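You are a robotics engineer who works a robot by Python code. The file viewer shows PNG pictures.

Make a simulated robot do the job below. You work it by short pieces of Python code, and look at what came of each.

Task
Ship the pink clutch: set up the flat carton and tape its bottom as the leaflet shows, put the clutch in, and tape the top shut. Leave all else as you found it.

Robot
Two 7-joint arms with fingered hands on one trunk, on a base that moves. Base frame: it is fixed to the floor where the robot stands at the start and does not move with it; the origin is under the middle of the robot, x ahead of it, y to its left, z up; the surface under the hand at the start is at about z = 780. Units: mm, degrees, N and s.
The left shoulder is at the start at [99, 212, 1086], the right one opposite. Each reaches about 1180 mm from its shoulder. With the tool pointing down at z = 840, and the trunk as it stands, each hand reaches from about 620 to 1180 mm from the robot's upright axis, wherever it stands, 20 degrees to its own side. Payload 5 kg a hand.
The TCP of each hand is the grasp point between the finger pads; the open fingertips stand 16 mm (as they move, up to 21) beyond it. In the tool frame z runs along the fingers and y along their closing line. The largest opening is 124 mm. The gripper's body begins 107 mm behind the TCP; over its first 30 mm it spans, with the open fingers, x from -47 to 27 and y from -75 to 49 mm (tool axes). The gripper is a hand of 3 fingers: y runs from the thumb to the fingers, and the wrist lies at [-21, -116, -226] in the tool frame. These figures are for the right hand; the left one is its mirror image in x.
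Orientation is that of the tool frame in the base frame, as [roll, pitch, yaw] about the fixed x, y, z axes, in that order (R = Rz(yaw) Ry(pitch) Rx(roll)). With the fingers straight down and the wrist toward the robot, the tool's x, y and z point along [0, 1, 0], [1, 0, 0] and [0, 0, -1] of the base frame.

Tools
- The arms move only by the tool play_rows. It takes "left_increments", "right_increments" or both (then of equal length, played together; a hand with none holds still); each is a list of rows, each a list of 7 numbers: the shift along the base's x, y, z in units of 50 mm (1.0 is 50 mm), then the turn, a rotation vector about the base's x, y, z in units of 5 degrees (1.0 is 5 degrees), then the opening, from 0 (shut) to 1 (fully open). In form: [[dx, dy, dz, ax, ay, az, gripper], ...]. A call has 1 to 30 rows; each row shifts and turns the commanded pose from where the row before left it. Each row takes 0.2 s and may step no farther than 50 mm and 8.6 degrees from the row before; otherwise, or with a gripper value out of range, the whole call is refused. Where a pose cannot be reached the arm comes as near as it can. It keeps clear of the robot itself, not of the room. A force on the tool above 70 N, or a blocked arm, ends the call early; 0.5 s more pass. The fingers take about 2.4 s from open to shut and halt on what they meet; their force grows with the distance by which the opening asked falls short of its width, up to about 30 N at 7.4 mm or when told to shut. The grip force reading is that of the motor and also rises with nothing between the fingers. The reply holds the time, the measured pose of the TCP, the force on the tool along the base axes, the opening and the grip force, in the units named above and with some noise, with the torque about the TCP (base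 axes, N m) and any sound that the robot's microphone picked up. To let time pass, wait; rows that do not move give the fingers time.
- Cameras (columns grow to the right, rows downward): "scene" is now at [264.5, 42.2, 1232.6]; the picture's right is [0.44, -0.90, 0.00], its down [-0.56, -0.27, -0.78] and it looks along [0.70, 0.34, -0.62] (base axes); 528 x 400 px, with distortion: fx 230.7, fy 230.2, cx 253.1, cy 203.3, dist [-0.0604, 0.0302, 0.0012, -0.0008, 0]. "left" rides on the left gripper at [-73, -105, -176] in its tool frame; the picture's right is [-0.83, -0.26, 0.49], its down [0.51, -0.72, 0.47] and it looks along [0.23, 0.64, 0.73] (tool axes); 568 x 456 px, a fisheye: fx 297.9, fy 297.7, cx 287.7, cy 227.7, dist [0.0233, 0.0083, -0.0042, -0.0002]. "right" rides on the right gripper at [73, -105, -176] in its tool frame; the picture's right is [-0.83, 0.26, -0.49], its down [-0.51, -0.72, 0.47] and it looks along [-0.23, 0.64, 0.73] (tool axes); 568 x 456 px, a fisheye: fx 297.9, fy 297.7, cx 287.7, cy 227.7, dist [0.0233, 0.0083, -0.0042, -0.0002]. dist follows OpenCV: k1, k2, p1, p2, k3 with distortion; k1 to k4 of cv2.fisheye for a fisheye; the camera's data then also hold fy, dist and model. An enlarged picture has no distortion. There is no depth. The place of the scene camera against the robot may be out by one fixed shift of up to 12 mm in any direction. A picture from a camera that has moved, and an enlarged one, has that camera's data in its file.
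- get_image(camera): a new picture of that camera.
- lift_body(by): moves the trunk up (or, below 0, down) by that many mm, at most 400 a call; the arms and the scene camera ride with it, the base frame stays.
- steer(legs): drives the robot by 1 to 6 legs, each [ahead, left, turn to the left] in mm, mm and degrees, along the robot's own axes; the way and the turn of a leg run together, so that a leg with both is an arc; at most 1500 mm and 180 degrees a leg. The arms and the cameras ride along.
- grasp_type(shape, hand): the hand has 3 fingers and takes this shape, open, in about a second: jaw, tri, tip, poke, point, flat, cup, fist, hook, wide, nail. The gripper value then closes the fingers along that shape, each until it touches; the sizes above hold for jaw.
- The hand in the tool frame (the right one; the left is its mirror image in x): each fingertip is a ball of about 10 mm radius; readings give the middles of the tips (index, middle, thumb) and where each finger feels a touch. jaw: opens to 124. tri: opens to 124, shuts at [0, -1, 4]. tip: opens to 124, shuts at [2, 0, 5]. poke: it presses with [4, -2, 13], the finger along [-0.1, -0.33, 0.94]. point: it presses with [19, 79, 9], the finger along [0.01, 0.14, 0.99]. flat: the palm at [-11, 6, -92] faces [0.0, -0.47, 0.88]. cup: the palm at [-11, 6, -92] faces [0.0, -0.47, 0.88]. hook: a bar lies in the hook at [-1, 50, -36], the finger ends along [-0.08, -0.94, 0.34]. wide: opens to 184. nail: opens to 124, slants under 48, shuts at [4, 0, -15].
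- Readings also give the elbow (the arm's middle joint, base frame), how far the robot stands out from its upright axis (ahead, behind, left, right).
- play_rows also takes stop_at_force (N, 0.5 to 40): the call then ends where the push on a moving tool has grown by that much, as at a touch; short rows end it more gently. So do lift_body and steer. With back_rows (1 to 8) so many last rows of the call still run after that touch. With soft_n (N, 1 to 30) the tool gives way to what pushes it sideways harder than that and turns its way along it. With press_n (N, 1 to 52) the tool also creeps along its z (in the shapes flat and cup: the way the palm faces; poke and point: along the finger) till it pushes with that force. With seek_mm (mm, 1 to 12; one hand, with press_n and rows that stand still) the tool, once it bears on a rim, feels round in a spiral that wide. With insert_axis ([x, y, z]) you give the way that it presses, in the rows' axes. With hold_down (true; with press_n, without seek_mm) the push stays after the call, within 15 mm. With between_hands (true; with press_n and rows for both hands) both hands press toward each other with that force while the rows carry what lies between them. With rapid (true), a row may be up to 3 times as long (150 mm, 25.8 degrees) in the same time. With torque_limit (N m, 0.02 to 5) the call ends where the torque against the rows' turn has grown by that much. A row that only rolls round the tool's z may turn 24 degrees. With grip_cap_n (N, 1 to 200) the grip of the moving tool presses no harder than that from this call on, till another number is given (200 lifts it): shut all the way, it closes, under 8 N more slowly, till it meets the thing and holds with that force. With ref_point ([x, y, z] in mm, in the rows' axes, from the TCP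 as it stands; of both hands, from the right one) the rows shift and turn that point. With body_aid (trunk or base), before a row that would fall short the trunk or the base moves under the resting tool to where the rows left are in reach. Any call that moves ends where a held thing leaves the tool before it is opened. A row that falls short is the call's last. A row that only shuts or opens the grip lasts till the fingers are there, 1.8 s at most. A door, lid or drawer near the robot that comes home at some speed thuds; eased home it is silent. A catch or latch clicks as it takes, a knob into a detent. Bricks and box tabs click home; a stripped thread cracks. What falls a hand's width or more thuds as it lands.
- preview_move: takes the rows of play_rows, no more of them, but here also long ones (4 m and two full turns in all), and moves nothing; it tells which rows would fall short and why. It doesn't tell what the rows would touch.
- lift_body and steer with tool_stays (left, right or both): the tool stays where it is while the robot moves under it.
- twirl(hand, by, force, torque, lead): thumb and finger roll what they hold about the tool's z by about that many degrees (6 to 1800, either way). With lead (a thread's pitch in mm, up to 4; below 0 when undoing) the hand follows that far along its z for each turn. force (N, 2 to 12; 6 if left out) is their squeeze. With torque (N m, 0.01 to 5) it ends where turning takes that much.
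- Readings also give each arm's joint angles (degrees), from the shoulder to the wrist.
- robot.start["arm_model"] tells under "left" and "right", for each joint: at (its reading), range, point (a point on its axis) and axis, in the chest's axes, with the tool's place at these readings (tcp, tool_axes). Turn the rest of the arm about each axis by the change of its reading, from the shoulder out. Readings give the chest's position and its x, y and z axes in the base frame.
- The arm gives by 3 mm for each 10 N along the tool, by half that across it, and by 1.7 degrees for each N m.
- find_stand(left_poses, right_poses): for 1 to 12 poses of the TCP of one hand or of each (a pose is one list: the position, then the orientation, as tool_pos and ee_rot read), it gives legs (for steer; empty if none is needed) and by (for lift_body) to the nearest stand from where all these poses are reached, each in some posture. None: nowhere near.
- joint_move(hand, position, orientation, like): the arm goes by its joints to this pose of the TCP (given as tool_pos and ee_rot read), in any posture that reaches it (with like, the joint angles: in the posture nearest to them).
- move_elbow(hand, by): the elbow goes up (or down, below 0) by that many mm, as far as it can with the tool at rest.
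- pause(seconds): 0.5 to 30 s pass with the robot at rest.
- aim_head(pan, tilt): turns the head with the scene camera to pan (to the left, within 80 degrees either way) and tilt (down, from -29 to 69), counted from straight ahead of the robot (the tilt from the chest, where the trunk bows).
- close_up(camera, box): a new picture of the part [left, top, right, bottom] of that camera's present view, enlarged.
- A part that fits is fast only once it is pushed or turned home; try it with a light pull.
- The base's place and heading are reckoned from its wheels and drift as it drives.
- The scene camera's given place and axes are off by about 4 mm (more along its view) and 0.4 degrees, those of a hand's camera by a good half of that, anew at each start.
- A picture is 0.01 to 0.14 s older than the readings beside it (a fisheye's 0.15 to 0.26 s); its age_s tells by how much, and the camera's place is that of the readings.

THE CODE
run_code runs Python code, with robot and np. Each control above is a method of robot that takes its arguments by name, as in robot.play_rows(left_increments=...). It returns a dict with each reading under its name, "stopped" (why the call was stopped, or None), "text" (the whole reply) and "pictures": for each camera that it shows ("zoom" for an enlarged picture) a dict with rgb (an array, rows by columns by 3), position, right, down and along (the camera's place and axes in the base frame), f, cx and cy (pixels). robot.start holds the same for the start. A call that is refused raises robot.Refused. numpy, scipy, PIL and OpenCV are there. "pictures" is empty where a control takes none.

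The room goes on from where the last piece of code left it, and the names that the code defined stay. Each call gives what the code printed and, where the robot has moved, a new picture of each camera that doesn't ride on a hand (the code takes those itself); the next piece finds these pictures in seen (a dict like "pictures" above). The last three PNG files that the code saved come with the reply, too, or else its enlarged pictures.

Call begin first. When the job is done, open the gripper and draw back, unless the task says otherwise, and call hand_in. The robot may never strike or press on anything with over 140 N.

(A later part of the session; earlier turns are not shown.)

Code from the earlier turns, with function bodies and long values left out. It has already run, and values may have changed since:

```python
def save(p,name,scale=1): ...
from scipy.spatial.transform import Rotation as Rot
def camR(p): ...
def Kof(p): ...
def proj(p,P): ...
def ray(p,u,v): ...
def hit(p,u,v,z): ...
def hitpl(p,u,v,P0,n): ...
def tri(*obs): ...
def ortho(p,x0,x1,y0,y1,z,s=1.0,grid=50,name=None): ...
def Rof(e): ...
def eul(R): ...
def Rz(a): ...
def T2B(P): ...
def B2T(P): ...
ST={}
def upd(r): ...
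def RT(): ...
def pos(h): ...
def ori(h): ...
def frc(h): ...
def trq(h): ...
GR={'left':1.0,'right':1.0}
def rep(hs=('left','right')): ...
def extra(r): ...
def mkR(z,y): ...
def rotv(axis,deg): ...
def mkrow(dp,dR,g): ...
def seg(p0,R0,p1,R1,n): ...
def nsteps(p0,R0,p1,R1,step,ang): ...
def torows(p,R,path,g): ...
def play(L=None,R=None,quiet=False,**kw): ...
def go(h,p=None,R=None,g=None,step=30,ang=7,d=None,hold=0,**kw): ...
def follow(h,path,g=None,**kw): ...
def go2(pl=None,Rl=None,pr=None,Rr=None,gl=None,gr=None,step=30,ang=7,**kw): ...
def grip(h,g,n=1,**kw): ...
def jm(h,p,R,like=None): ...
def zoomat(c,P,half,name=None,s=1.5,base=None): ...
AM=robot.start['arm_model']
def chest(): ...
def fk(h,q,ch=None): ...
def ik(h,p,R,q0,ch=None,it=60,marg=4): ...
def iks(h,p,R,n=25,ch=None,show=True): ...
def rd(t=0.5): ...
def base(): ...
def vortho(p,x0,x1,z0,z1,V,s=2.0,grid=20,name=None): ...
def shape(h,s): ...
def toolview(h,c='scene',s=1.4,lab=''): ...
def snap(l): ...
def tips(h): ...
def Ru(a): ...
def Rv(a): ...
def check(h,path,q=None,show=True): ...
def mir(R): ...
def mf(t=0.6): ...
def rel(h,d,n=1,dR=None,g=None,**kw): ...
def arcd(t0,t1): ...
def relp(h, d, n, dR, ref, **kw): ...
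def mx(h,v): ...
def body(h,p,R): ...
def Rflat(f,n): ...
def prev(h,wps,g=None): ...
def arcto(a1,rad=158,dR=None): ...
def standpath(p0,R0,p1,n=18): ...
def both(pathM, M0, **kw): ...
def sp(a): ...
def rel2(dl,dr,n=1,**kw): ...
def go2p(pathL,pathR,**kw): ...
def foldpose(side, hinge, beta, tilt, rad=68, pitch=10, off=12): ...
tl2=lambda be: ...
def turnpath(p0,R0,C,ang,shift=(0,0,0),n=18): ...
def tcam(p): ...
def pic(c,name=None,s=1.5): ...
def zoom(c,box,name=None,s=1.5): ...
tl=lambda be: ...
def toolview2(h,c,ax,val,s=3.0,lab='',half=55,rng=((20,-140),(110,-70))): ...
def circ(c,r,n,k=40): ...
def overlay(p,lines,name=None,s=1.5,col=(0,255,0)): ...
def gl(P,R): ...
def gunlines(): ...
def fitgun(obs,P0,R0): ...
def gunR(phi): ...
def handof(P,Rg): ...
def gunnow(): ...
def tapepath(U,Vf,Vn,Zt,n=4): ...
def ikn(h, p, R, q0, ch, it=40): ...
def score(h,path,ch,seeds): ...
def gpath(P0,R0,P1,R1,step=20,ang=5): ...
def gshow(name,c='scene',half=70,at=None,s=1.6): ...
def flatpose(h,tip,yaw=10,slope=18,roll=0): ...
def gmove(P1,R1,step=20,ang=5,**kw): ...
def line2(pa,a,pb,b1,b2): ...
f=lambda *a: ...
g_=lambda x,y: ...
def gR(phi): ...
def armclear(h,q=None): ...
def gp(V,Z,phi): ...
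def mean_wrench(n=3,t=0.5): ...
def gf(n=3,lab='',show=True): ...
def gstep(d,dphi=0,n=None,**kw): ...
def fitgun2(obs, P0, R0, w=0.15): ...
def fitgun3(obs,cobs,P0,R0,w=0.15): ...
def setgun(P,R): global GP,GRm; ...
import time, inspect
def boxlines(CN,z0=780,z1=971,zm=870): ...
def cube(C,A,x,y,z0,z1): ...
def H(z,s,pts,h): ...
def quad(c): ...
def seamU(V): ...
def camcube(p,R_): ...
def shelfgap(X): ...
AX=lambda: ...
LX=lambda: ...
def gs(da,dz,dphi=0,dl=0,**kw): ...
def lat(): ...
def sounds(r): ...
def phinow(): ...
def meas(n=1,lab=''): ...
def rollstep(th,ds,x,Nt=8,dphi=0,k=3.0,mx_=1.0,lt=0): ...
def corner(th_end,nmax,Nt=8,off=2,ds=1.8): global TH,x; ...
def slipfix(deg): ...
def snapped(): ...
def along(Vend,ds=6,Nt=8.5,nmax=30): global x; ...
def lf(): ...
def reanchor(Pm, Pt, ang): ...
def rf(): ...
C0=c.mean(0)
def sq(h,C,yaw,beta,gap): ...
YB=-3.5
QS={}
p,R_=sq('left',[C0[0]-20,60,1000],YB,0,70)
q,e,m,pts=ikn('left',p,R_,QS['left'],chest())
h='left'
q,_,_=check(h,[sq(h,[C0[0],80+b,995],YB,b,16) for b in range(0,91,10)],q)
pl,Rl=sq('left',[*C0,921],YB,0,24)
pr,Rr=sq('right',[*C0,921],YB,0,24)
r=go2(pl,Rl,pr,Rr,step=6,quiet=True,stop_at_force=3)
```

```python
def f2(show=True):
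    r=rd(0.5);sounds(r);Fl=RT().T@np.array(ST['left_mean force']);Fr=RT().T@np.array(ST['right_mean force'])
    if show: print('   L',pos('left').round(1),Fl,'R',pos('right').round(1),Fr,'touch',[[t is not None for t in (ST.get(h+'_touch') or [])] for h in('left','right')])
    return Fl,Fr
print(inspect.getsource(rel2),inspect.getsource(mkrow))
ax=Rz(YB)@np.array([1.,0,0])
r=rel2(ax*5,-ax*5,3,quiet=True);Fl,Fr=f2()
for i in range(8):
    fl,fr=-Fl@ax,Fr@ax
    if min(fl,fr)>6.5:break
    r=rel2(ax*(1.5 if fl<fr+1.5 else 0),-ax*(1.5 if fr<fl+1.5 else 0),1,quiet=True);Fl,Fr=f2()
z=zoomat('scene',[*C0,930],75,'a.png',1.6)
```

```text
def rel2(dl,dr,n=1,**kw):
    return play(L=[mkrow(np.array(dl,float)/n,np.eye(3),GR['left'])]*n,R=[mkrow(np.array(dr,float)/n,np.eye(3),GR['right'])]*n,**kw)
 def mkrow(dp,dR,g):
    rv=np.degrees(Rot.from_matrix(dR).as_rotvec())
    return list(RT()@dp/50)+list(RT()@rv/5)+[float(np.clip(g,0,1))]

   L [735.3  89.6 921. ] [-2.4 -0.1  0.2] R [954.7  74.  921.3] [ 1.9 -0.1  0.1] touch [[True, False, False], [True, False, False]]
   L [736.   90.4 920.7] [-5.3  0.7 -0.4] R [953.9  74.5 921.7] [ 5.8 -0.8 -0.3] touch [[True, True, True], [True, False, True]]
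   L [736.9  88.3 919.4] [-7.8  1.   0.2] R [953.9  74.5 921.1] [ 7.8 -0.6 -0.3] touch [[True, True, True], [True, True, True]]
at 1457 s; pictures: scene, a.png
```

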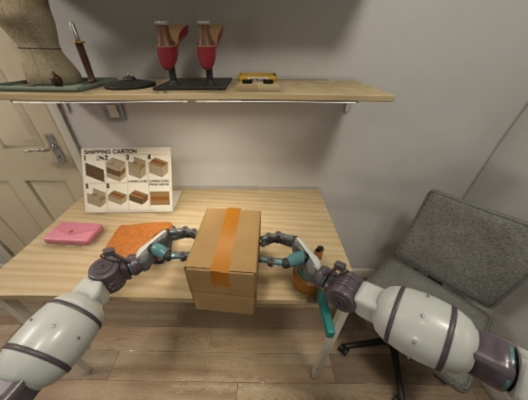

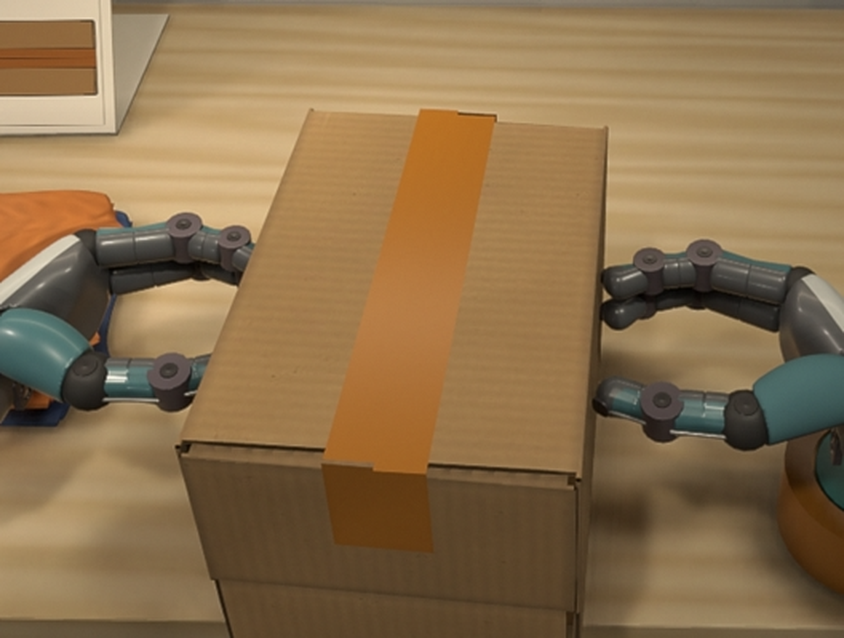

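```python
def mid(): return (pos('left')+pos('right'))/2
def carry(d,dR=None,n=4,press=10,**kw):
    d=np.array(d,float);D=np.eye(3) if dR is None else Rot.from_rotvec(Rot.from_matrix(dR).as_rotvec()/n).as_matrix()
    r=play(L=[mkrow(d/n,D,GR['left'])]*n,R=[mkrow(d/n,D,GR['right'])]*n,quiet=True,press_n=press,between_hands=True,ref_point=(RT()@(mid()-pos('right'))).tolist(),**kw)
    sounds(r)
    if r['stopped']:print('STOP',r['stopped'])
    return r
r=carry([0,0,15],n=5);f2();print(mid(),np.linalg.norm(pos('left')-pos('right')))
z=zoomat('scene',[*C0,900],75,'a.png',1.6)
```

```text
L [736.4  87.9 934.8] [-9.1  1.5 -0.4] R [954.7  74.9 935.7] [ 8.8 -1.5 -0.8] touch [[True, True, True], [True, True, True]]
[845.6  81.4 935.2] 218.69858252855695
at 1459 s; pictures: scene, a.png
```

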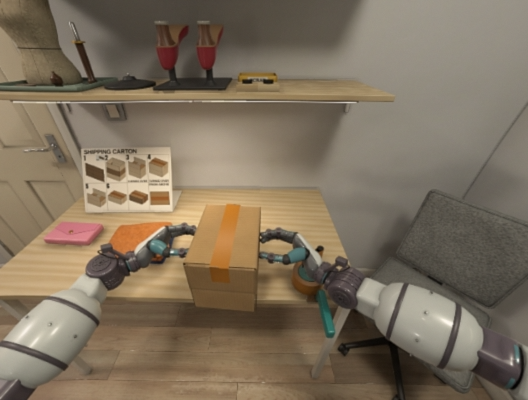

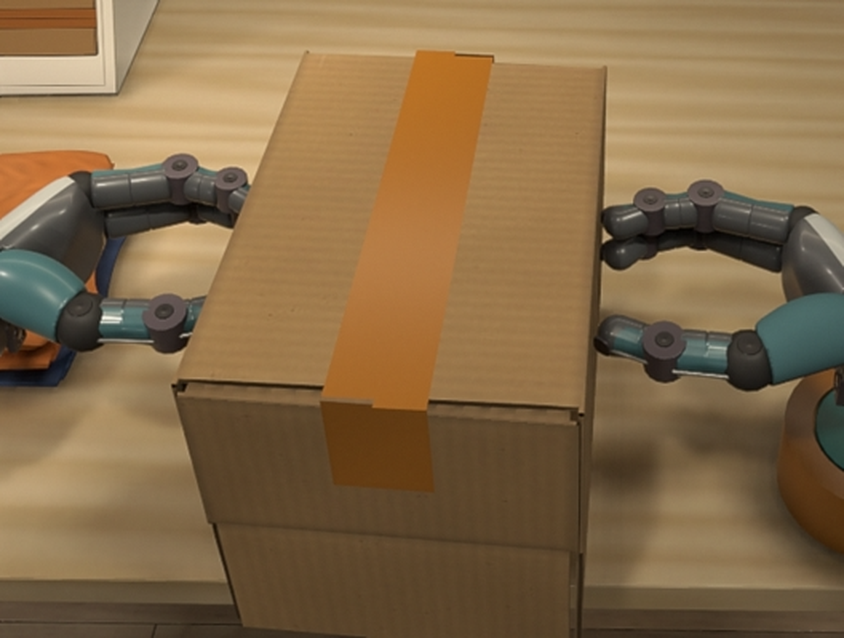

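```python
r=carry([0,90,65],n=12);f2()
for i in range(3):
    r=carry([0,0,0],rotv(ax,-30),n=10);Fl,Fr=f2();print(ST['left_joint angles'],ST['right_joint angles'])
    if r['stopped'] or -Fl@ax<5:break
z=zoomat('scene',mid(),95,'a.png',1.6)
```

```text
L [737.  180.5 999.7] [-9.8  1.2 -0.6] R [955.9 163.8 999.8] [10.1 -1.4 -1.1] touch [[True, False, True], [True, False, True]]
   L [ 736.5  178.2 1001.2] [-10.2   0.9  -0.7] R [ 954.8  162.7 1000.4] [10.5 -0.6 -0.7] touch [[True, False, True], [True, False, True]]
[60.1, 46.1, -34.7, 86.2, 113.2, -46.8, 52.6] [101.5, 50.5, -101.5, 100.1, 69.7, 1.8, 122.8]
   >> right hand out of reach, approached as far as the arm can: row 9 (row 9: joint 3, 7 at its end (1 is at the shoulder); short by 0.0 mm and 1.0 degrees)
   L [735.5 177.8 999.1] [-10.4   0.4  -0.7] R [ 954.8  163.7 1000.2] [ 9.9  0.  -0.5] touch [[False, True, True], [True, False, True]]
[69.6, 48.0, -43.6, 83.4, 110.7, -59.7, 79.5] [135.0, 34.1, -147.5, 97.9, 65.0, 19.6, 171.9]
   >> right hand out of reach, approached as far as the arm can: row 1 (row 1: joint 3, 7 at its end (1 is at the shoulder); short by 0.0 mm and 3.0 degrees)
   L [734.7 178.4 997.9] [-9.9  0.4 -2.4] R [ 954.8  163.7 1000.3] [10.3 -0.8  1.3] touch [[False, True, True], [True, False, True]]
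[70.8, 48.1, -44.6, 83.0, 110.2, -61.3, 82.3] [134.8, 34.2, -147.3, 97.9, 65.1, 19.8, 171.8]
at 1471 s; pictures: scene, a.png
```

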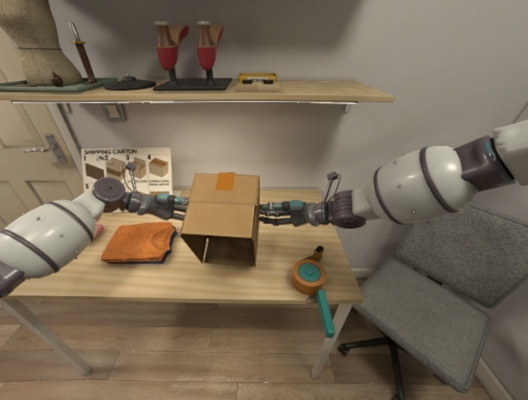

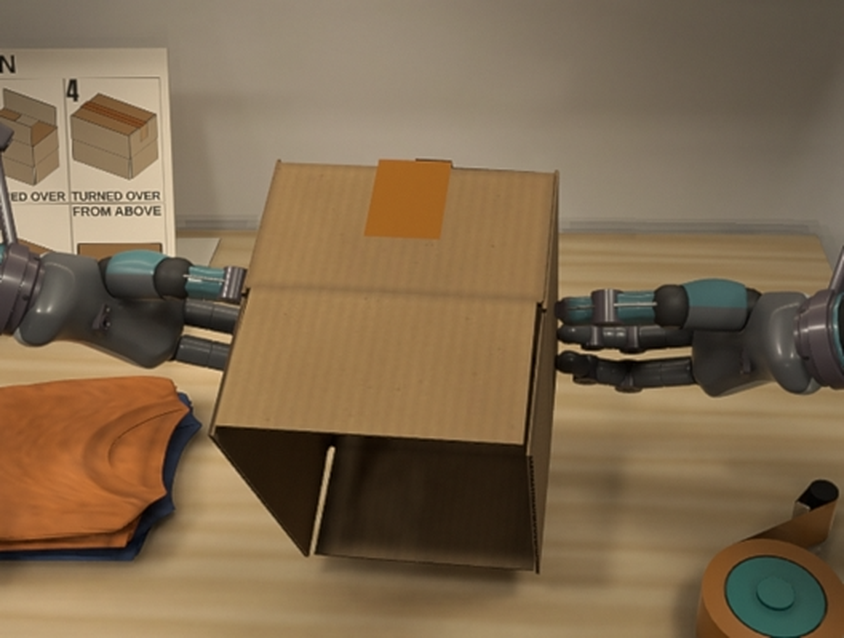

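```python
def selfmotion(h,q,p,R,sgn,n=60,step=4):
    rg=np.array(AM[h]['range']);out=[];q=np.array(q,float);prevn=None
    for i in range(n):
        P,Q,pts,axs=fk(h,q);J=np.vstack([np.cross(axs,P-pts).T/300,axs.T]);nv=np.linalg.svd(J)[2][-1]
        if prevn is None:
            dz=fk(h,q+nv)[2][3][2]-pts[3][2];nv=nv*np.sign(dz)*sgn
        else: nv=nv*np.sign(nv@prevn)
        prevn=nv;q=q+nv*step
        for k in range(3):
            P,Q,pts,axs=fk(h,q);e=np.r_[(p-P)/300,Rot.from_matrix(R@Q.T).as_rotvec()];J=np.vstack([np.cross(axs,P-pts).T/300,axs.T]);q=q+np.degrees(np.linalg.pinv(J)@e)
        out.append((q.copy(),pts[3].copy()))
    return out
q=np.array(ST['right_joint angles']);P_,Q_,_,_=fk('right',q)
for qq,el in selfmotion('right',q,P_,Q_,-1,70)[::5]:print(qq.round(),el.round())
print(np.degrees(Rot.from_matrix(ori('left')@sq('left',[0,0,0],YB,0,0)[1].T).as_rotvec()),np.degrees(Rot.from_matrix(ori('right')@sq('right',[0,0,0],YB,0,0)[1].T).as_rotvec()))
```

```text
[ 134.   35. -146.   98.   62.   19.  174.] [1394. -173. 1384.]
[ 130.   39. -139.   98.   48.   14.  184.] [1417. -182. 1357.]
[ 127.   41. -134.   98.   34.   12.  196.] [1432. -189. 1336.]
[ 125.   43. -130.   98.   19.   11.  208.] [1441. -195. 1320.]
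[ 122.   45. -126.   98.    5.   10.  221.] [1449. -200. 1305.]
[ 120.   46. -122.   98.  -10.   10.  234.] [1456. -205. 1291.]
[ 117.   47. -118.   98.  -24.   11.  247.] [1462. -210. 1275.]
[ 113.   48. -112.   98.  -39.   13.  259.] [1468. -216. 1256.]
[ 108.   49. -105.   98.  -52.   15.  270.] [1474. -224. 1230.]
[101.  50. -95.  98. -65.  20. 279.] [1478. -235. 1196.]
[ 92.  50. -83.  98. -75.  25. 285.] [1478. -248. 1153.]
[ 82.  48. -70.  98. -83.  32. 287.] [1470. -262. 1105.]
[ 73.  45. -56.  98. -90.  40. 288.] [1453. -277. 1054.]
[ 65.  40. -42.  98. -96.  49. 287.] [1422. -291. 1000.]
[-59.8   4.    0.3] [-55.6   3.9  -0.2]
at 1471 s; pictures: none, as the robot has not moved
```

```python
def beta(h): 
    rv=np.degrees(Rot.from_matrix(ori(h)@sq(h,[0,0,0],YB,0,0)[1].T).as_rotvec());return -rv@ax
print(beta('left'),beta('right'))
b=(beta('left')+beta('right'))/2
for i in range(2):
    r=carry([0,0,0],rotv(ax,b/2),n=10);Fl,Fr=f2();print(beta('left'),beta('right'),ST['right_joint angles'])
z=zoomat('scene',mid()+[0,0,-50],85,'a.png',1.6)
```

```text
59.899156837284565 55.69774411628139
   L [734.9 179.6 999.8] [-10.1   0.1  -1.6] R [ 953.5  163.5 1000.7] [ 9.9  0.1 -0.4] touch [[True, True, True], [True, False, True]]
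31.09719298573425 27.49995947916449 [96.3, 50.8, -95.5, 100.0, 67.1, 0.6, 120.5]
   L [735.2 177.6 999.6] [-11.    1.1  -1.3] R [953.5 162.5 999. ] [10.9 -0.7 -0.1] touch [[False, True, True], [True, False, True]]
2.3856439712818793 -1.3862734318409071 [75.0, 47.8, -72.6, 96.0, 49.9, 10.9, 102.2]
at 1477 s; pictures: scene, a.png
```

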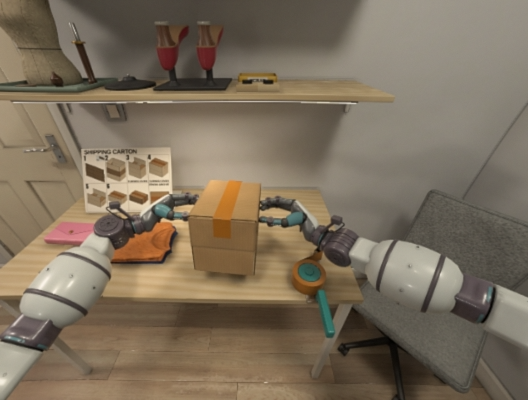

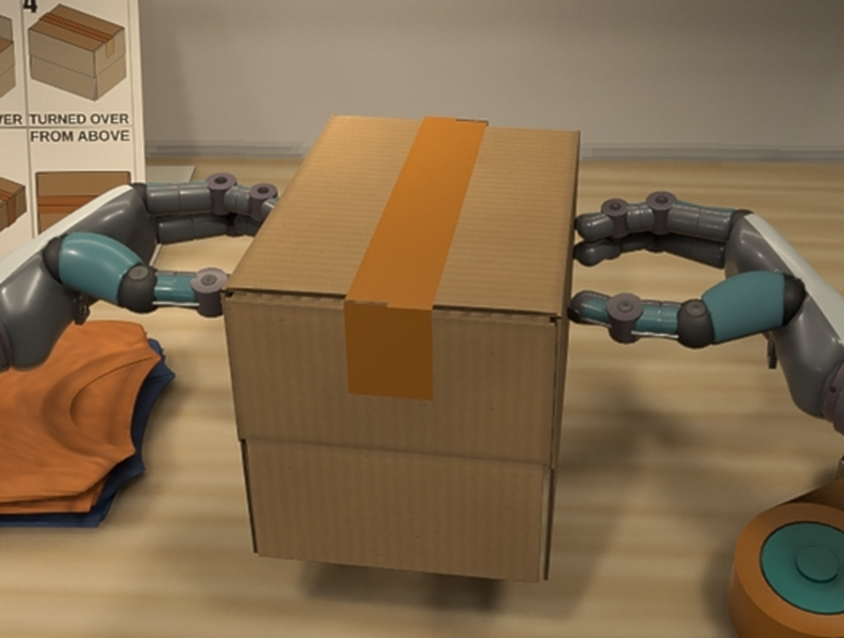

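```python
r=carry([0,0,-68],n=12);f2()
for i in range(10):
    r=carry([0,0,-2],n=1);Fl,Fr=f2()
    if Fl[2]+Fr[2]>0.3:break
r=rel2(-ax*8,ax*8,4,quiet=True);f2()
r=rel2(-ax*25,ax*25,4,quiet=True)
r=go('right',d=[70,-60,100],quiet=True);print(pos('right'))
z=zoomat('scene',[845,170,900],75,'a.png',1.6)
p,R_=pos('right'),ori('right')
for m,q,pts in iks('right',p,R_,n=30,show=False)[:8]:print(round(m),q.round(),pts[3].round())
```

```text
L [735.2 175.7 932.7] [-9.4  0.2 -0.5] R [954.5 162.6 933.2] [ 9.2 -0.6  1.2] touch [[True, False, True], [True, False, True]]
   L [735.7 176.7 930.2] [-9.4  0.3 -0.6] R [955.3 162.5 929.9] [ 9.5 -1.   1.1] touch [[True, False, True], [True, False, True]]
   L [732.  176.  931.9] [ 0.2 -0.2  0.1] R [956.  162.3 929.7] [-0.1 -0.2  0.1] touch [[True, False, True], [True, False, True]]
[1050.2   99.7 1031.7]
38 [ 42.  45. -25. 106. 114. -21.  25.] [1465. -423.  954.]
38 [ 37.  34. -12. 106.  99. -33.  33.] [1398. -437.  892.]
38 [ 42.  46. -26. 106. 115. -21.  25.] [1467. -422.  956.]
38 [  87.   63.  -90.  106. -116.  -20.  -84.] [1546. -338. 1162.]
38 [ 72.  62. -71. 106.  44.  14. 111.] [1542. -362. 1114.]
33 [ 36.  10.   8. 106.  81. -59.  33.] [1226. -430.  823.]
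24 [  38.   38.  -16.  106.  -78.   29. -148.] [1421. -434.  910.]
19 [  39.   -4.   20.  106. -108.   74. -151.] [1119. -404.  823.]
at 1486 s; pictures: scene, a.png
```

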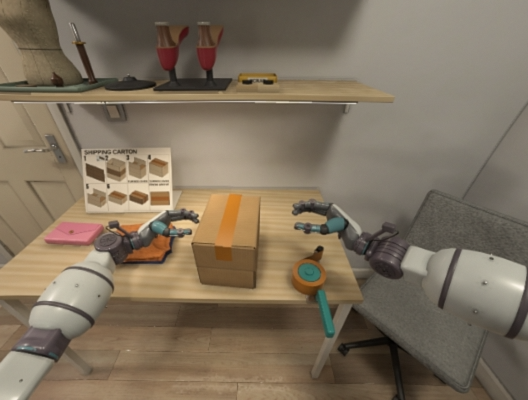

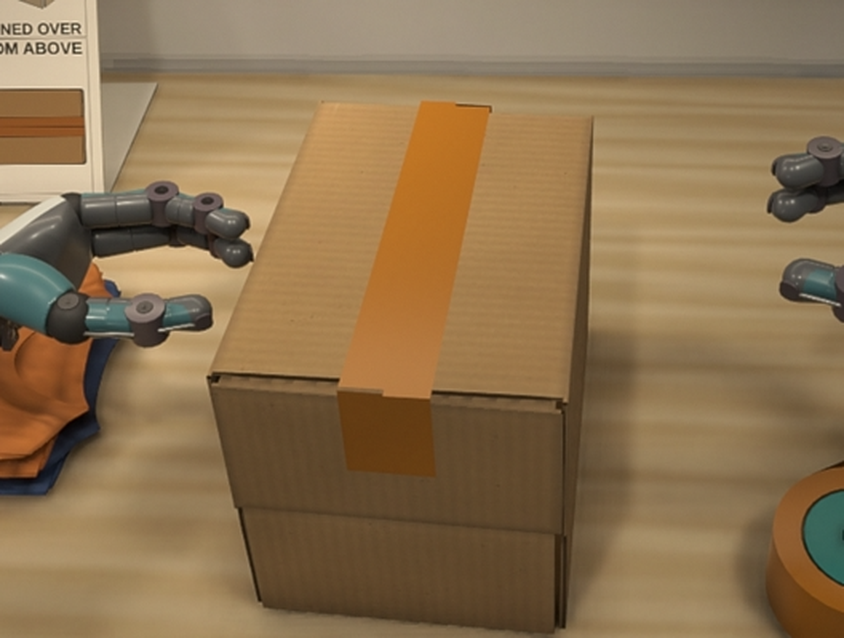

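```python
import warnings;warnings.filterwarnings('ignore')
c=H(z,1.6,[(206,377),(568,403),(593,116),(322,101)],971);quad(c);CN=c;C0=c.mean(0);print(C0)
p,R_=sq('right',[C0[0]+20,C0[1],1010],YB,0,70)
q,e,m,pts=ikn('right',p,R_,[37,25,-5,106,92,-42,33],chest());print(q.round(),e,m,pts[3].round())
r=jm('right',p,R_,like=q);print(r['stopped'],pos('right'),ST['right_joint angles'],B2T(ST['right_elbow']))
for h in ('left','right'):
    q,_,_=check(h,seg(pos(h),ori(h),*sq(h,[*C0,918],YB,0,18),6))
    q,_,_=check(h,[sq(h,[*C0,1000],YB,b,18) for b in range(0,91,10)],q)
```

```text
[[745.8, 49.6], [929.0, 33.1], [945.9, 291.3], [764.4, 308.3]] short dir -5.3 long dir 86.1 skew 1.3 len 184.0 259.0
[846.3 170.6]
[ 42.  21.  -7.  96.  90. -44.  31.] 6.297527854538333e-05 43.780713389186275 [1302. -389.  860.]
None [1028.1  160.4 1009.9] [81.6, 55.0, -80.7, 95.9, 45.0, 16.8, 113.7] [1508.5 -300.  1115. ]
check left err 0.0 margin 43 q [ 48.  29. -15.  75. 120. -52.   4.] elbow [ 487. -367.  903.]
check left err 0.1 margin 33 q [ 79.  44. -50.  73. 114. -82. 104.] elbow [ 400. -258. 1087.]
check right err 0.3 margin 49 q [ 72.  45. -76.  89.  46.  17. 105.] elbow [1447. -283. 1039.]
check right err 44.5 margin 4 q [106.  46. -97.  88. 134. -45. 111.] elbow [1451. -205. 1219.]
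at 1487 s; pictures: scene
```

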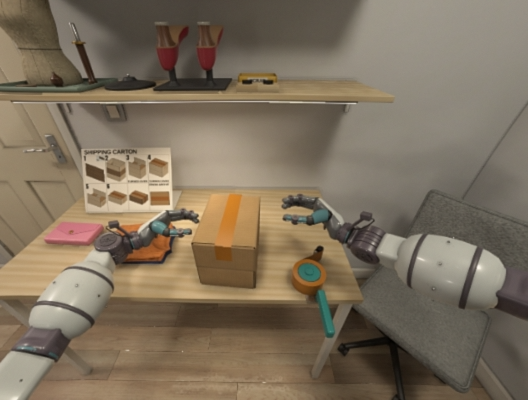

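```python
p,R_=sq('right',[C0[0]+40,C0[1]-20,1000],YB,85,70)
q,e,m,pts=ikn('right',p,R_,[70,28,-48,67,99,-67,107],chest());print(q.round(),e,m,pts[3].round())
r=jm('right',p,R_,like=q);print(r['stopped'],pos('right'),ST['right_joint angles'],B2T(ST['right_elbow']))
```

```text
[ 69.  46. -43.  92. 104. -68. 117.] 3.0423333932124597e-05 46.652501753824254 [1465. -297. 1048.]
None [1047.5  141.1 1000.1] [68.6, 46.0, -42.0, 91.8, 103.1, -68.9, 117.3] [1464.3 -297.4 1042.1]
at 1490 s; pictures: scene
```

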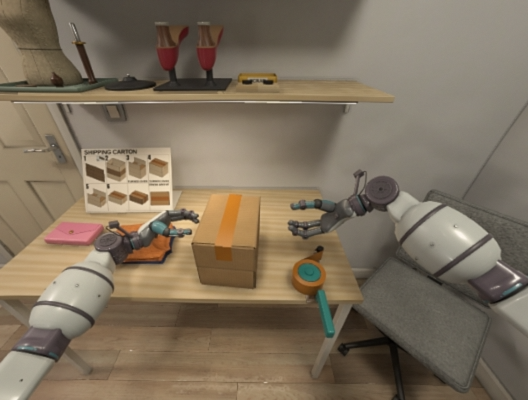

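```python
r=upd(robot.move_elbow(hand='right',by=-110));print(ST['right_joint angles'],B2T(ST['right_elbow']))
YB=-4.3;ax=Rz(YB)@np.array([1.,0,0])
r=follow('right',[sq('right',[C0[0]+40,C0[1]-20,1000],YB,b,70) for b in np.linspace(79,0,14)],quiet=True);print(ST['right_joint angles'],B2T(ST['right_elbow']))
def approach(C,beta=0,far=45):
    pl,Rl=sq('left',C,YB,beta,far);pr,Rr=sq('right',C,YB,beta,far)
    r=go2(pl,Rl,pr,Rr,quiet=True)
    pl,Rl=sq('left',C,YB,beta,22);pr,Rr=sq('right',C,YB,beta,22)
    r=go2(pl,Rl,pr,Rr,step=6,quiet=True,stop_at_force=3);print(r['stopped'],ST['left_joint angles'],ST['right_joint angles'])
def squeeze(N=7):
    Fl,Fr=f2()
    for i in range(10):
        fl,fr=-Fl@ax,Fr@ax
        if min(fl,fr)>N:break
        r=rel2(ax*(1.8 if fl<fr+1.5 else 0),-ax*(1.8 if fr<fl+1.5 else 0),1,quiet=True);Fl,Fr=f2()
approach([*C0,917])
for h in ('left','right'):
    q,_,_=check(h,[sq(h,[*C0,1000],YB,b,18) for b in range(0,91,10)])
```

```text
[56.9, 27.9, -13.2, 91.9, 82.8, -90.8, 118.4] [1351.9 -302.9  933.7]
[38.4, 18.5, -1.6, 98.7, 88.7, -47.7, 30.1] [1288.1 -417.7  841.2]
None [48.6, 29.1, -15.0, 73.3, 120.5, -53.5, 3.4] [39.6, 12.9, -9.0, 89.4, 89.6, -41.1, 20.0]
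check left err 0.1 margin 32 q [ 80.  43. -49.  72. 113. -83. 103.] elbow [ 405. -255. 1086.]
check right err 0.1 margin 24 q [ 61.  20. -17.  89.  77. -91. 126.] elbow [1289. -264.  933.]
at 1498 s; pictures: scene
```

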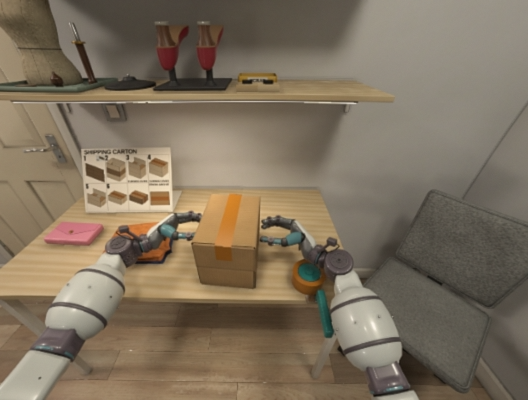

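```python
r=upd(robot.move_elbow(hand='right',by=55));print(ST['right_joint angles'],B2T(ST['right_elbow']))
squeeze(8)
r=carry([0,0,85],n=10,press=12);f2()
for i in range(3):
    r=carry([0,0,0],rotv(ax,-30),n=7,press=12);print(beta('left'),beta('right'),ST['left_joint angles'],ST['right_joint angles'])
    if r['stopped'] or abs(beta('left')-beta('right'))>2:break
f2()
z=zoomat('scene',mid()+[0,0,-30],90,'a.png',1.6)
```

```text
[45.7, 29.2, -30.3, 89.3, 113.5, -22.8, 12.9] [1356.5 -375.1  888.9]
   L [733.7 179.9 916.6] [-0.2  0.3  0.3] R [960.1 163.5 916.9] [ 0.1  0.1 -0.1] touch [[True, False, True], [True, False, True]]
   L [734.1 179.  916.9] [ 0.2 -0.2 -0.1] R [958.2 164.2 917.1] [ 0.6  0.2 -0.1] touch [[True, False, True], [True, False, True]]
   L [735.  179.3 917.2] [-0.6  0.2  0.1] R [957.  162.7 916.9] [ 0.2 -0.   0.1] touch [[True, False, False], [True, False, True]]
   L [737.  179.8 917.1] [-2.7  0.6  0.8] R [956.2 163.3 916.2] [ 2.8 -0.4 -0.3] touch [[True, False, False], [True, False, True]]
   L [736.9 180.1 916.3] [-6.4  0.7  0.6] R [956.3 163.4 916. ] [ 6.4 -0.8 -0.4] touch [[True, True, True], [True, False, True]]
   L [737.  179.8 916.8] [-11.7   1.4   0.7] R [955.7 163.2 917.3] [11.7 -2.   0.2] touch [[True, False, True], [True, False, True]]
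   L [ 737.   180.2 1001.7] [-12.1   1.5  -0.8] R [ 956.1  164.5 1000.9] [12.2 -1.1 -0.6] touch [[True, False, True], [True, False, True]]
30.096867142001763 29.999156492990878 [57.6, 42.6, -28.7, 85.3, 109.0, -50.9, 53.2] [69.1, 46.4, -57.2, 100.0, 82.0, -21.4, 92.4]
59.99758188408645 60.200002766930346 [67.7, 45.2, -38.3, 82.4, 106.7, -65.0, 82.9] [74.6, 45.2, -57.1, 97.0, 92.6, -42.5, 110.4]
90.09856890227817 90.19978619775627 [77.3, 41.8, -44.8, 72.2, 110.6, -84.4, 104.3] [80.0, 41.5, -57.7, 88.5, 106.1, -62.1, 124.9]
   L [ 737.4  179.9 1000.1] [-12.    1.3   0.8] R [ 954.   164.  1000.7] [12.3 -0.4 -1.4] touch [[True, True, True], [True, True, True]]
at 1515 s; pictures: scene, a.png
```

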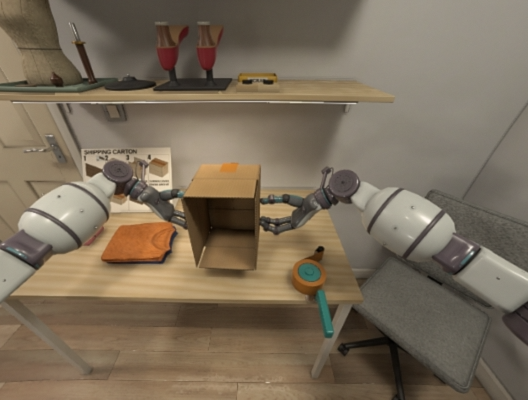

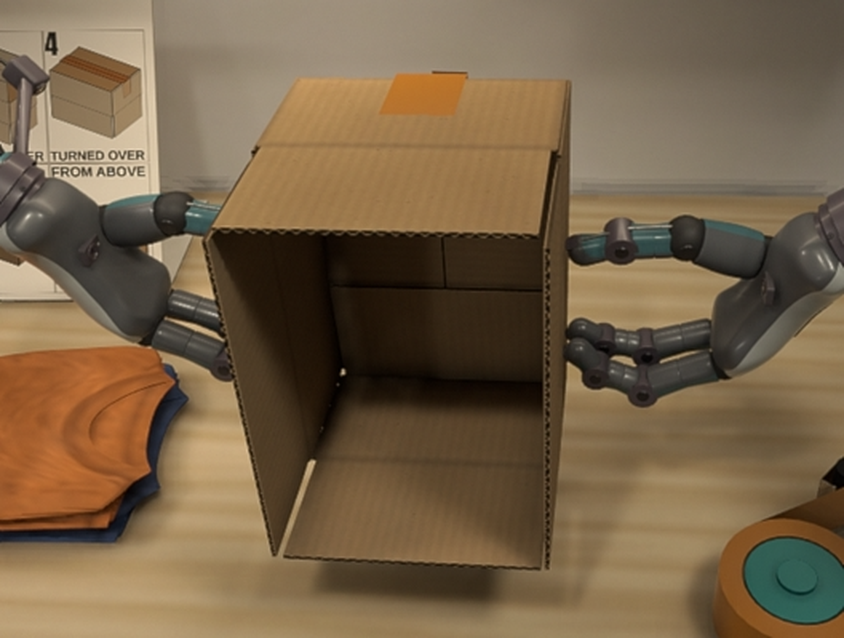

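```python
def setdown(z_guess,press=12):
    dz=z_guess+10-mid()[2]
    r=carry([0,0,dz],n=max(2,int(abs(dz)/7)),press=press);Fl,Fr=f2()
    for i in range(12):
        if Fl[2]+Fr[2]>0.8:break
        r=carry([0,0,-2],n=1,press=press);Fl,Fr=f2()
    M=mid();r=rel2(-ax*10,ax*10,4,quiet=True);r=rel2(-ax*25,ax*25,4,quiet=True);return M
r=carry([0,25,0],n=4,press=12)
M=setdown(912);print(M)
z=zoomat('scene',M,90,'a.png',1.6)
```

```text
L [736.1 203.6 922. ] [-11.9   0.6  -0.2] R [955.4 188.4 921.7] [11.8 -0.8 -0.6] touch [[True, True, True], [True, True, True]]
   L [735.7 204.7 918.8] [-11.5   0.8  -0.3] R [955.6 187.6 919.7] [11.6 -0.9 -0.7] touch [[True, True, True], [True, True, True]]
   L [737.5 204.3 917.2] [-12.8   1.1   0.3] R [954.9 188.1 917.7] [12.3 -1.   0.4] touch [[True, True, True], [True, True, True]]
   L [737.8 204.6 915.8] [-11.5   1.2  -0.1] R [956.  188.8 917.3] [10.9 -1.2 -0.8] touch [[True, True, True], [True, True, True]]
   L [737.7 204.8 914.9] [-12.7   0.2   0.5] R [955.  188.6 914.1] [12.2 -0.8 -0.4] touch [[True, True, True], [True, False, True]]
   L [737.4 204.3 912.6] [-11.5   1.8   2.4] R [956.4 187.6 912.6] [11.8 -1.2  0.5] touch [[True, True, True], [True, False, True]]
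[846.9 196.  912.6]
at 1527 s; pictures: scene, a.png
```

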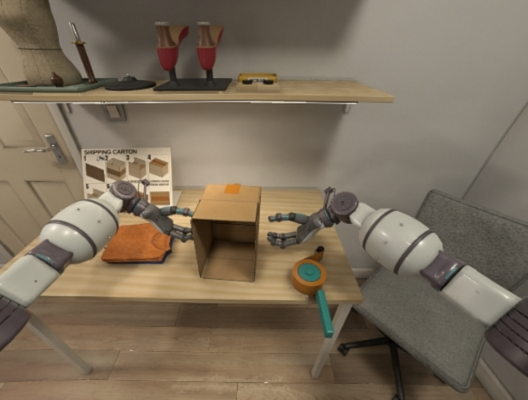

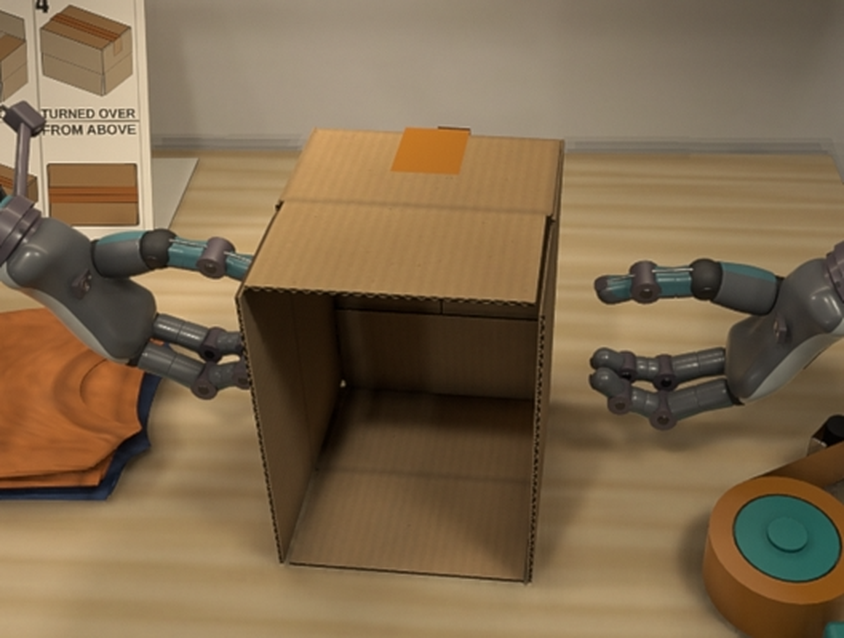

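```python
c=H(z,1.6,[(277,202),(556,217),(563,140),(315,129)],1041);quad(c)
Fc=(c[2]+c[3])/2;a_=Rz(YB)@np.array([0,1.,0]);C1=np.r_[Fc,912]-a_*67;print(Fc,C1)
r=play(L=[[0]*6+[0.2]]*2,R=[[0]*6+[0.2]]*2,quiet=True);print(ST['left_fingertips'])
bs=np.linspace(84,0,14)
r=play(L=torows(pos('left'),ori('left'),[sq('left',C1+[0,0,15],YB,b,50) for b in bs],0.2),R=torows(pos('right'),ori('right'),[sq('right',C1+[0,0,15],YB,b,50) for b in bs],0.2),quiet=True)
print(ST['left_joint angles'],ST['right_joint angles'],B2T(ST['right_elbow']))
z=zoomat('scene',C1,90,'a.png',1.6)
```

```text
[[755.8, 164.4], [939.9, 148.5], [946.4, 245.4], [764.7, 259.7]] short dir -4.7 long dir 85.4 skew 0.1 len 185.0 96.0
[855.5 252.6] [850.5 185.8 912. ]
[[-9.6, 20.8, 5.2], [15.8, 22.5, 5.3], [-0.6, -23.2, 3.0]]
[50.9, 28.2, -12.4, 69.7, 118.4, -56.8, 3.8] [45.3, 28.1, -24.8, 87.8, 111.4, -28.3, 13.8] [1348.6 -378.2  884.8]
at 1533 s; pictures: scene, a.png
```

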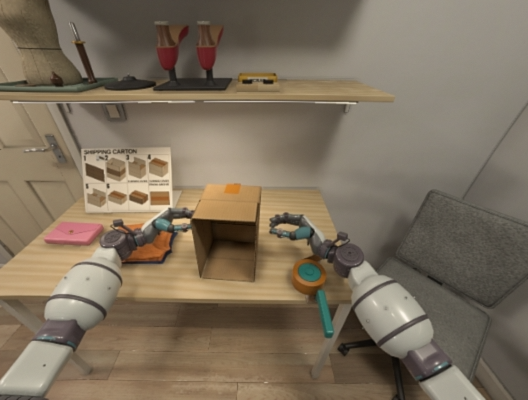

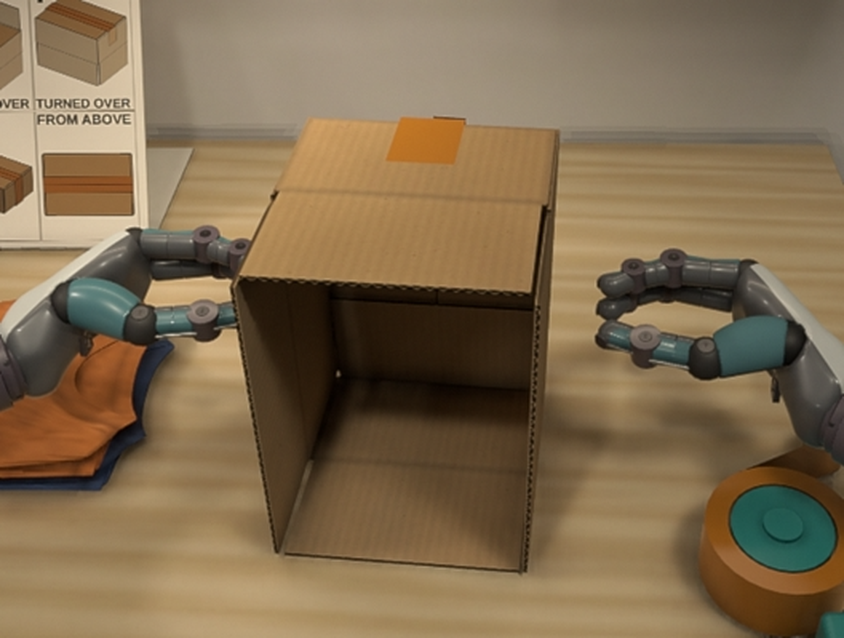

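```python
C1=np.array([847,191,912.])
approach(C1);squeeze(7)
pic('right','r.png',1.4);pic('left','l.png',1.4);
```

```text
None [51.1, 26.0, -13.1, 68.7, 117.3, -56.3, 2.7] [45.9, 24.9, -25.8, 85.6, 110.0, -27.7, 12.4]
   L [736.9 198.2 911.4] [-0.1  0.  -0.2] R [959.5 180.9 912.5] [-0.  -0.  -0.3] touch [[True, True, True], [True, False, True]]
   L [737.7 200.1 911.6] [-0.7  0.3 -0.1] R [960.8 181.1 912.4] [ 0.3 -0.1  0.2] touch [[False, True, False], [True, False, True]]
   L [738.  199.2 911.1] [-3.  -0.1 -0.1] R [958.9 180.8 911.6] [ 2.7  0.1 -0.7] touch [[True, True, True], [True, False, False]]
   L [738.4 199.3 910.7] [-5.6 -0.8 -0.4] R [957.9 181.6 912. ] [5.7 0.6 0.3] touch [[True, True, True], [True, False, True]]
   L [738.7 200.1 911. ] [-1.7 -0.   0.3] R [957.8 181.3 911.6] [ 1.  -0.1 -0.1] touch [[False, False, True], [True, False, False]]
   L [739.8 200.5 911.8] [-4.3  0.8 -0.5] R [957.9 182.2 911.6] [ 4.2 -1.5  0.5] touch [[True, True, True], [False, False, True]]
   L [739.8 200.3 912.1] [-9.   0.9  0.1] R [958.1 183.4 910.8] [ 9.2 -0.9 -0.5] touch [[True, False, True], [True, False, True]]
at 1544 s; pictures: scene, r.png, l.png
```

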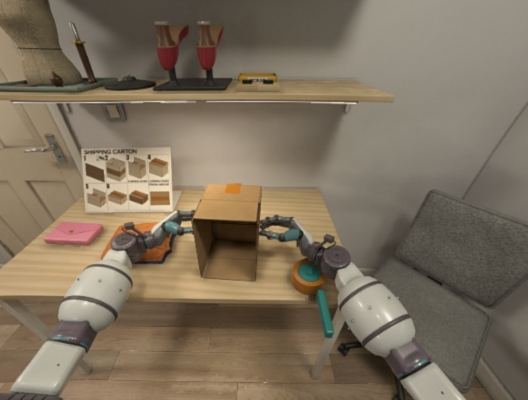

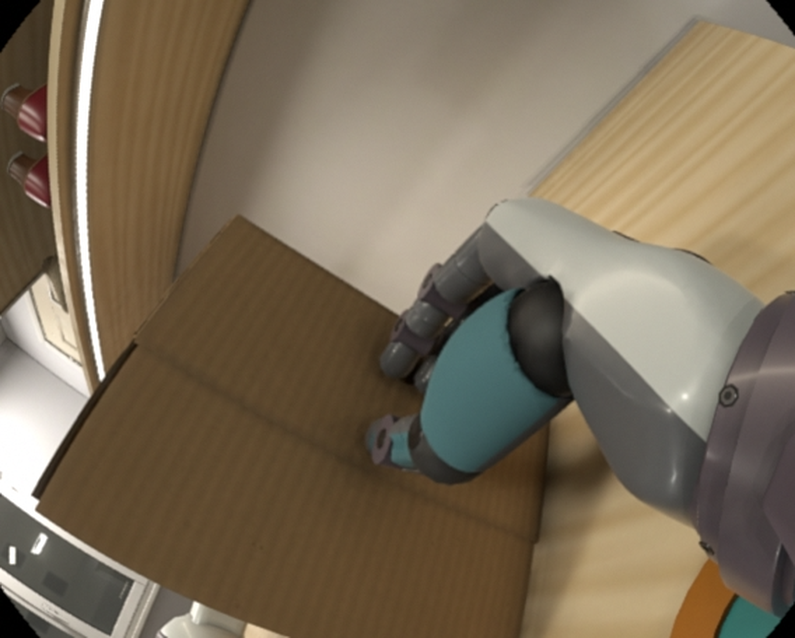

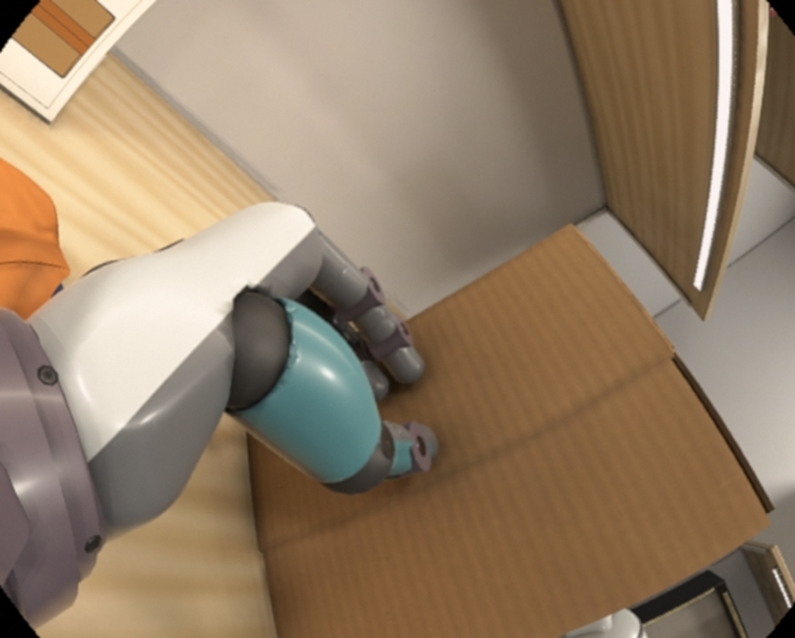

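```python
for h in ('left','right'):
    check(h,[sq(h,[847,191,965],YB,b,18) for b in range(0,91,10)]+[sq(h,[885,235,848],YB,90,18)])
r=carry([0,0,55],n=8,press=12);f2()
for i in range(3):
    r=carry([0,0,0],rotv(ax,-30),n=7,press=12);print(beta('left'),beta('right'),ST['left_joint angles'],ST['right_joint angles'])
    if r['stopped'] or abs(beta('left')-beta('right'))>2:break
r=carry([36,42,-70],n=10,press=12);f2()
z=zoomat('scene',mid()+[0,0,0],90,'a.png',1.6)
```

```text
check left err 0.0 margin 30 q [ 79.  27. -48.  44. 105. -83.  86.] elbow [ 520. -197. 1041.]
check right err 0.2 margin 49 q [ 75.  32. -56.  64. 108. -64. 103.] elbow [1366. -224. 1026.]
   L [738.7 200.1 966.6] [-11.8   1.2  -0.9] R [958.  182.2 967.2] [11.8 -2.  -0.2] touch [[True, True, True], [True, False, True]]
29.59979124166355 29.994770150020848 [57.4, 37.5, -25.8, 79.2, 106.1, -54.3, 48.9] [60.3, 39.5, -45.0, 94.8, 84.5, -27.5, 80.9]
59.69999748396481 59.99756948647252 [66.8, 40.2, -35.2, 75.9, 103.4, -67.9, 78.6] [67.3, 39.4, -47.2, 92.2, 88.1, -47.6, 106.0]
89.89984983927722 89.89863795144717 [76.1, 37.4, -41.9, 65.9, 106.0, -86.4, 100.6] [73.7, 36.4, -48.7, 83.8, 99.7, -66.7, 122.5]
   L [774.1 241.2 893.9] [-11.4   0.5  -1.3] R [993.9 227.2 896.6] [11.7 -0.4 -0.3] touch [[True, True, True], [True, False, True]]
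at 1556 s; pictures: scene, a.png
```

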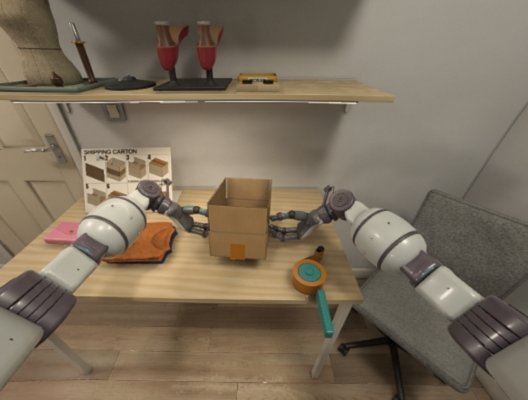

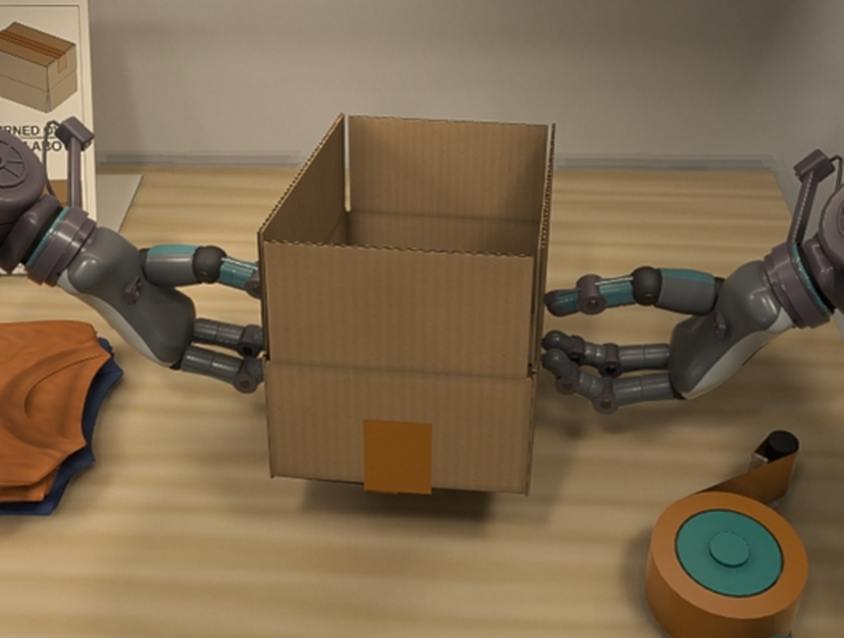

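```python
M=setdown(851);print(M)
r=rel2([-10,0,110],[10,0,110],6,quiet=True)
r=rel2([-120,-120,60],[60,-150,60],8,quiet=True);print(pos('left'),pos('right'))
b=pic('scene','s.png',1.8)
z=zoomat('scene',[885,235,880],70,'a.png',1.6,base=b)
zc=zoomat('scene',[175,290,800],32,'b.png',1.6,base=b)
```

```text
L [773.9 242.2 860. ] [-11.    0.4  -1.3] R [992.8 225.8 861.8] [10.7 -0.7  1. ] touch [[False, True, True], [True, False, True]]
   L [772.8 242.4 858.3] [-12.5   0.2  -0.8] R [993.1 226.1 860.4] [12.5 -1.   0.6] touch [[True, True, True], [True, False, True]]
   L [775.6 242.1 857.1] [-11.9   0.2  -1. ] R [993.8 225.6 858.2] [12.1 -0.4  1.1] touch [[True, True, True], [True, False, True]]
   L [774.6 241.5 852.9] [-11.    0.1  -0.6] R [994.1 226.7 856.5] [11.7 -0.6  0.3] touch [[True, True, True], [True, False, True]]
   L [774.1 241.7 851.3] [-13.2   0.3  -1.6] R [993.2 227.1 854.1] [13.2 -0.6  0.7] touch [[True, False, True], [False, False, True]]
   L [775.1 243.6 849.3] [-11.3   0.5  -0.7] R [996.  225.4 851.6] [11.4 -0.8  0.4] touch [[True, False, True], [True, False, True]]
   L [774.3 241.3 847.9] [-11.8   0.6  -0.1] R [993.9 226.4 850.3] [12.3 -0.7 -0.6] touch [[False, True, True], [True, False, True]]
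   L [775.4 242.6 847.4] [-11.7   0.6   1.6] R [993.4 226.1 848.2] [11.2 -0.5  0. ] touch [[True, True, True], [True, True, True]]
[884.4 234.3 847.8]
[ 616.3  122.8 1017.6] [1091.8   71.8 1018.5]
at 1574 s; pictures: scene, s.png, a.png, b.png
```

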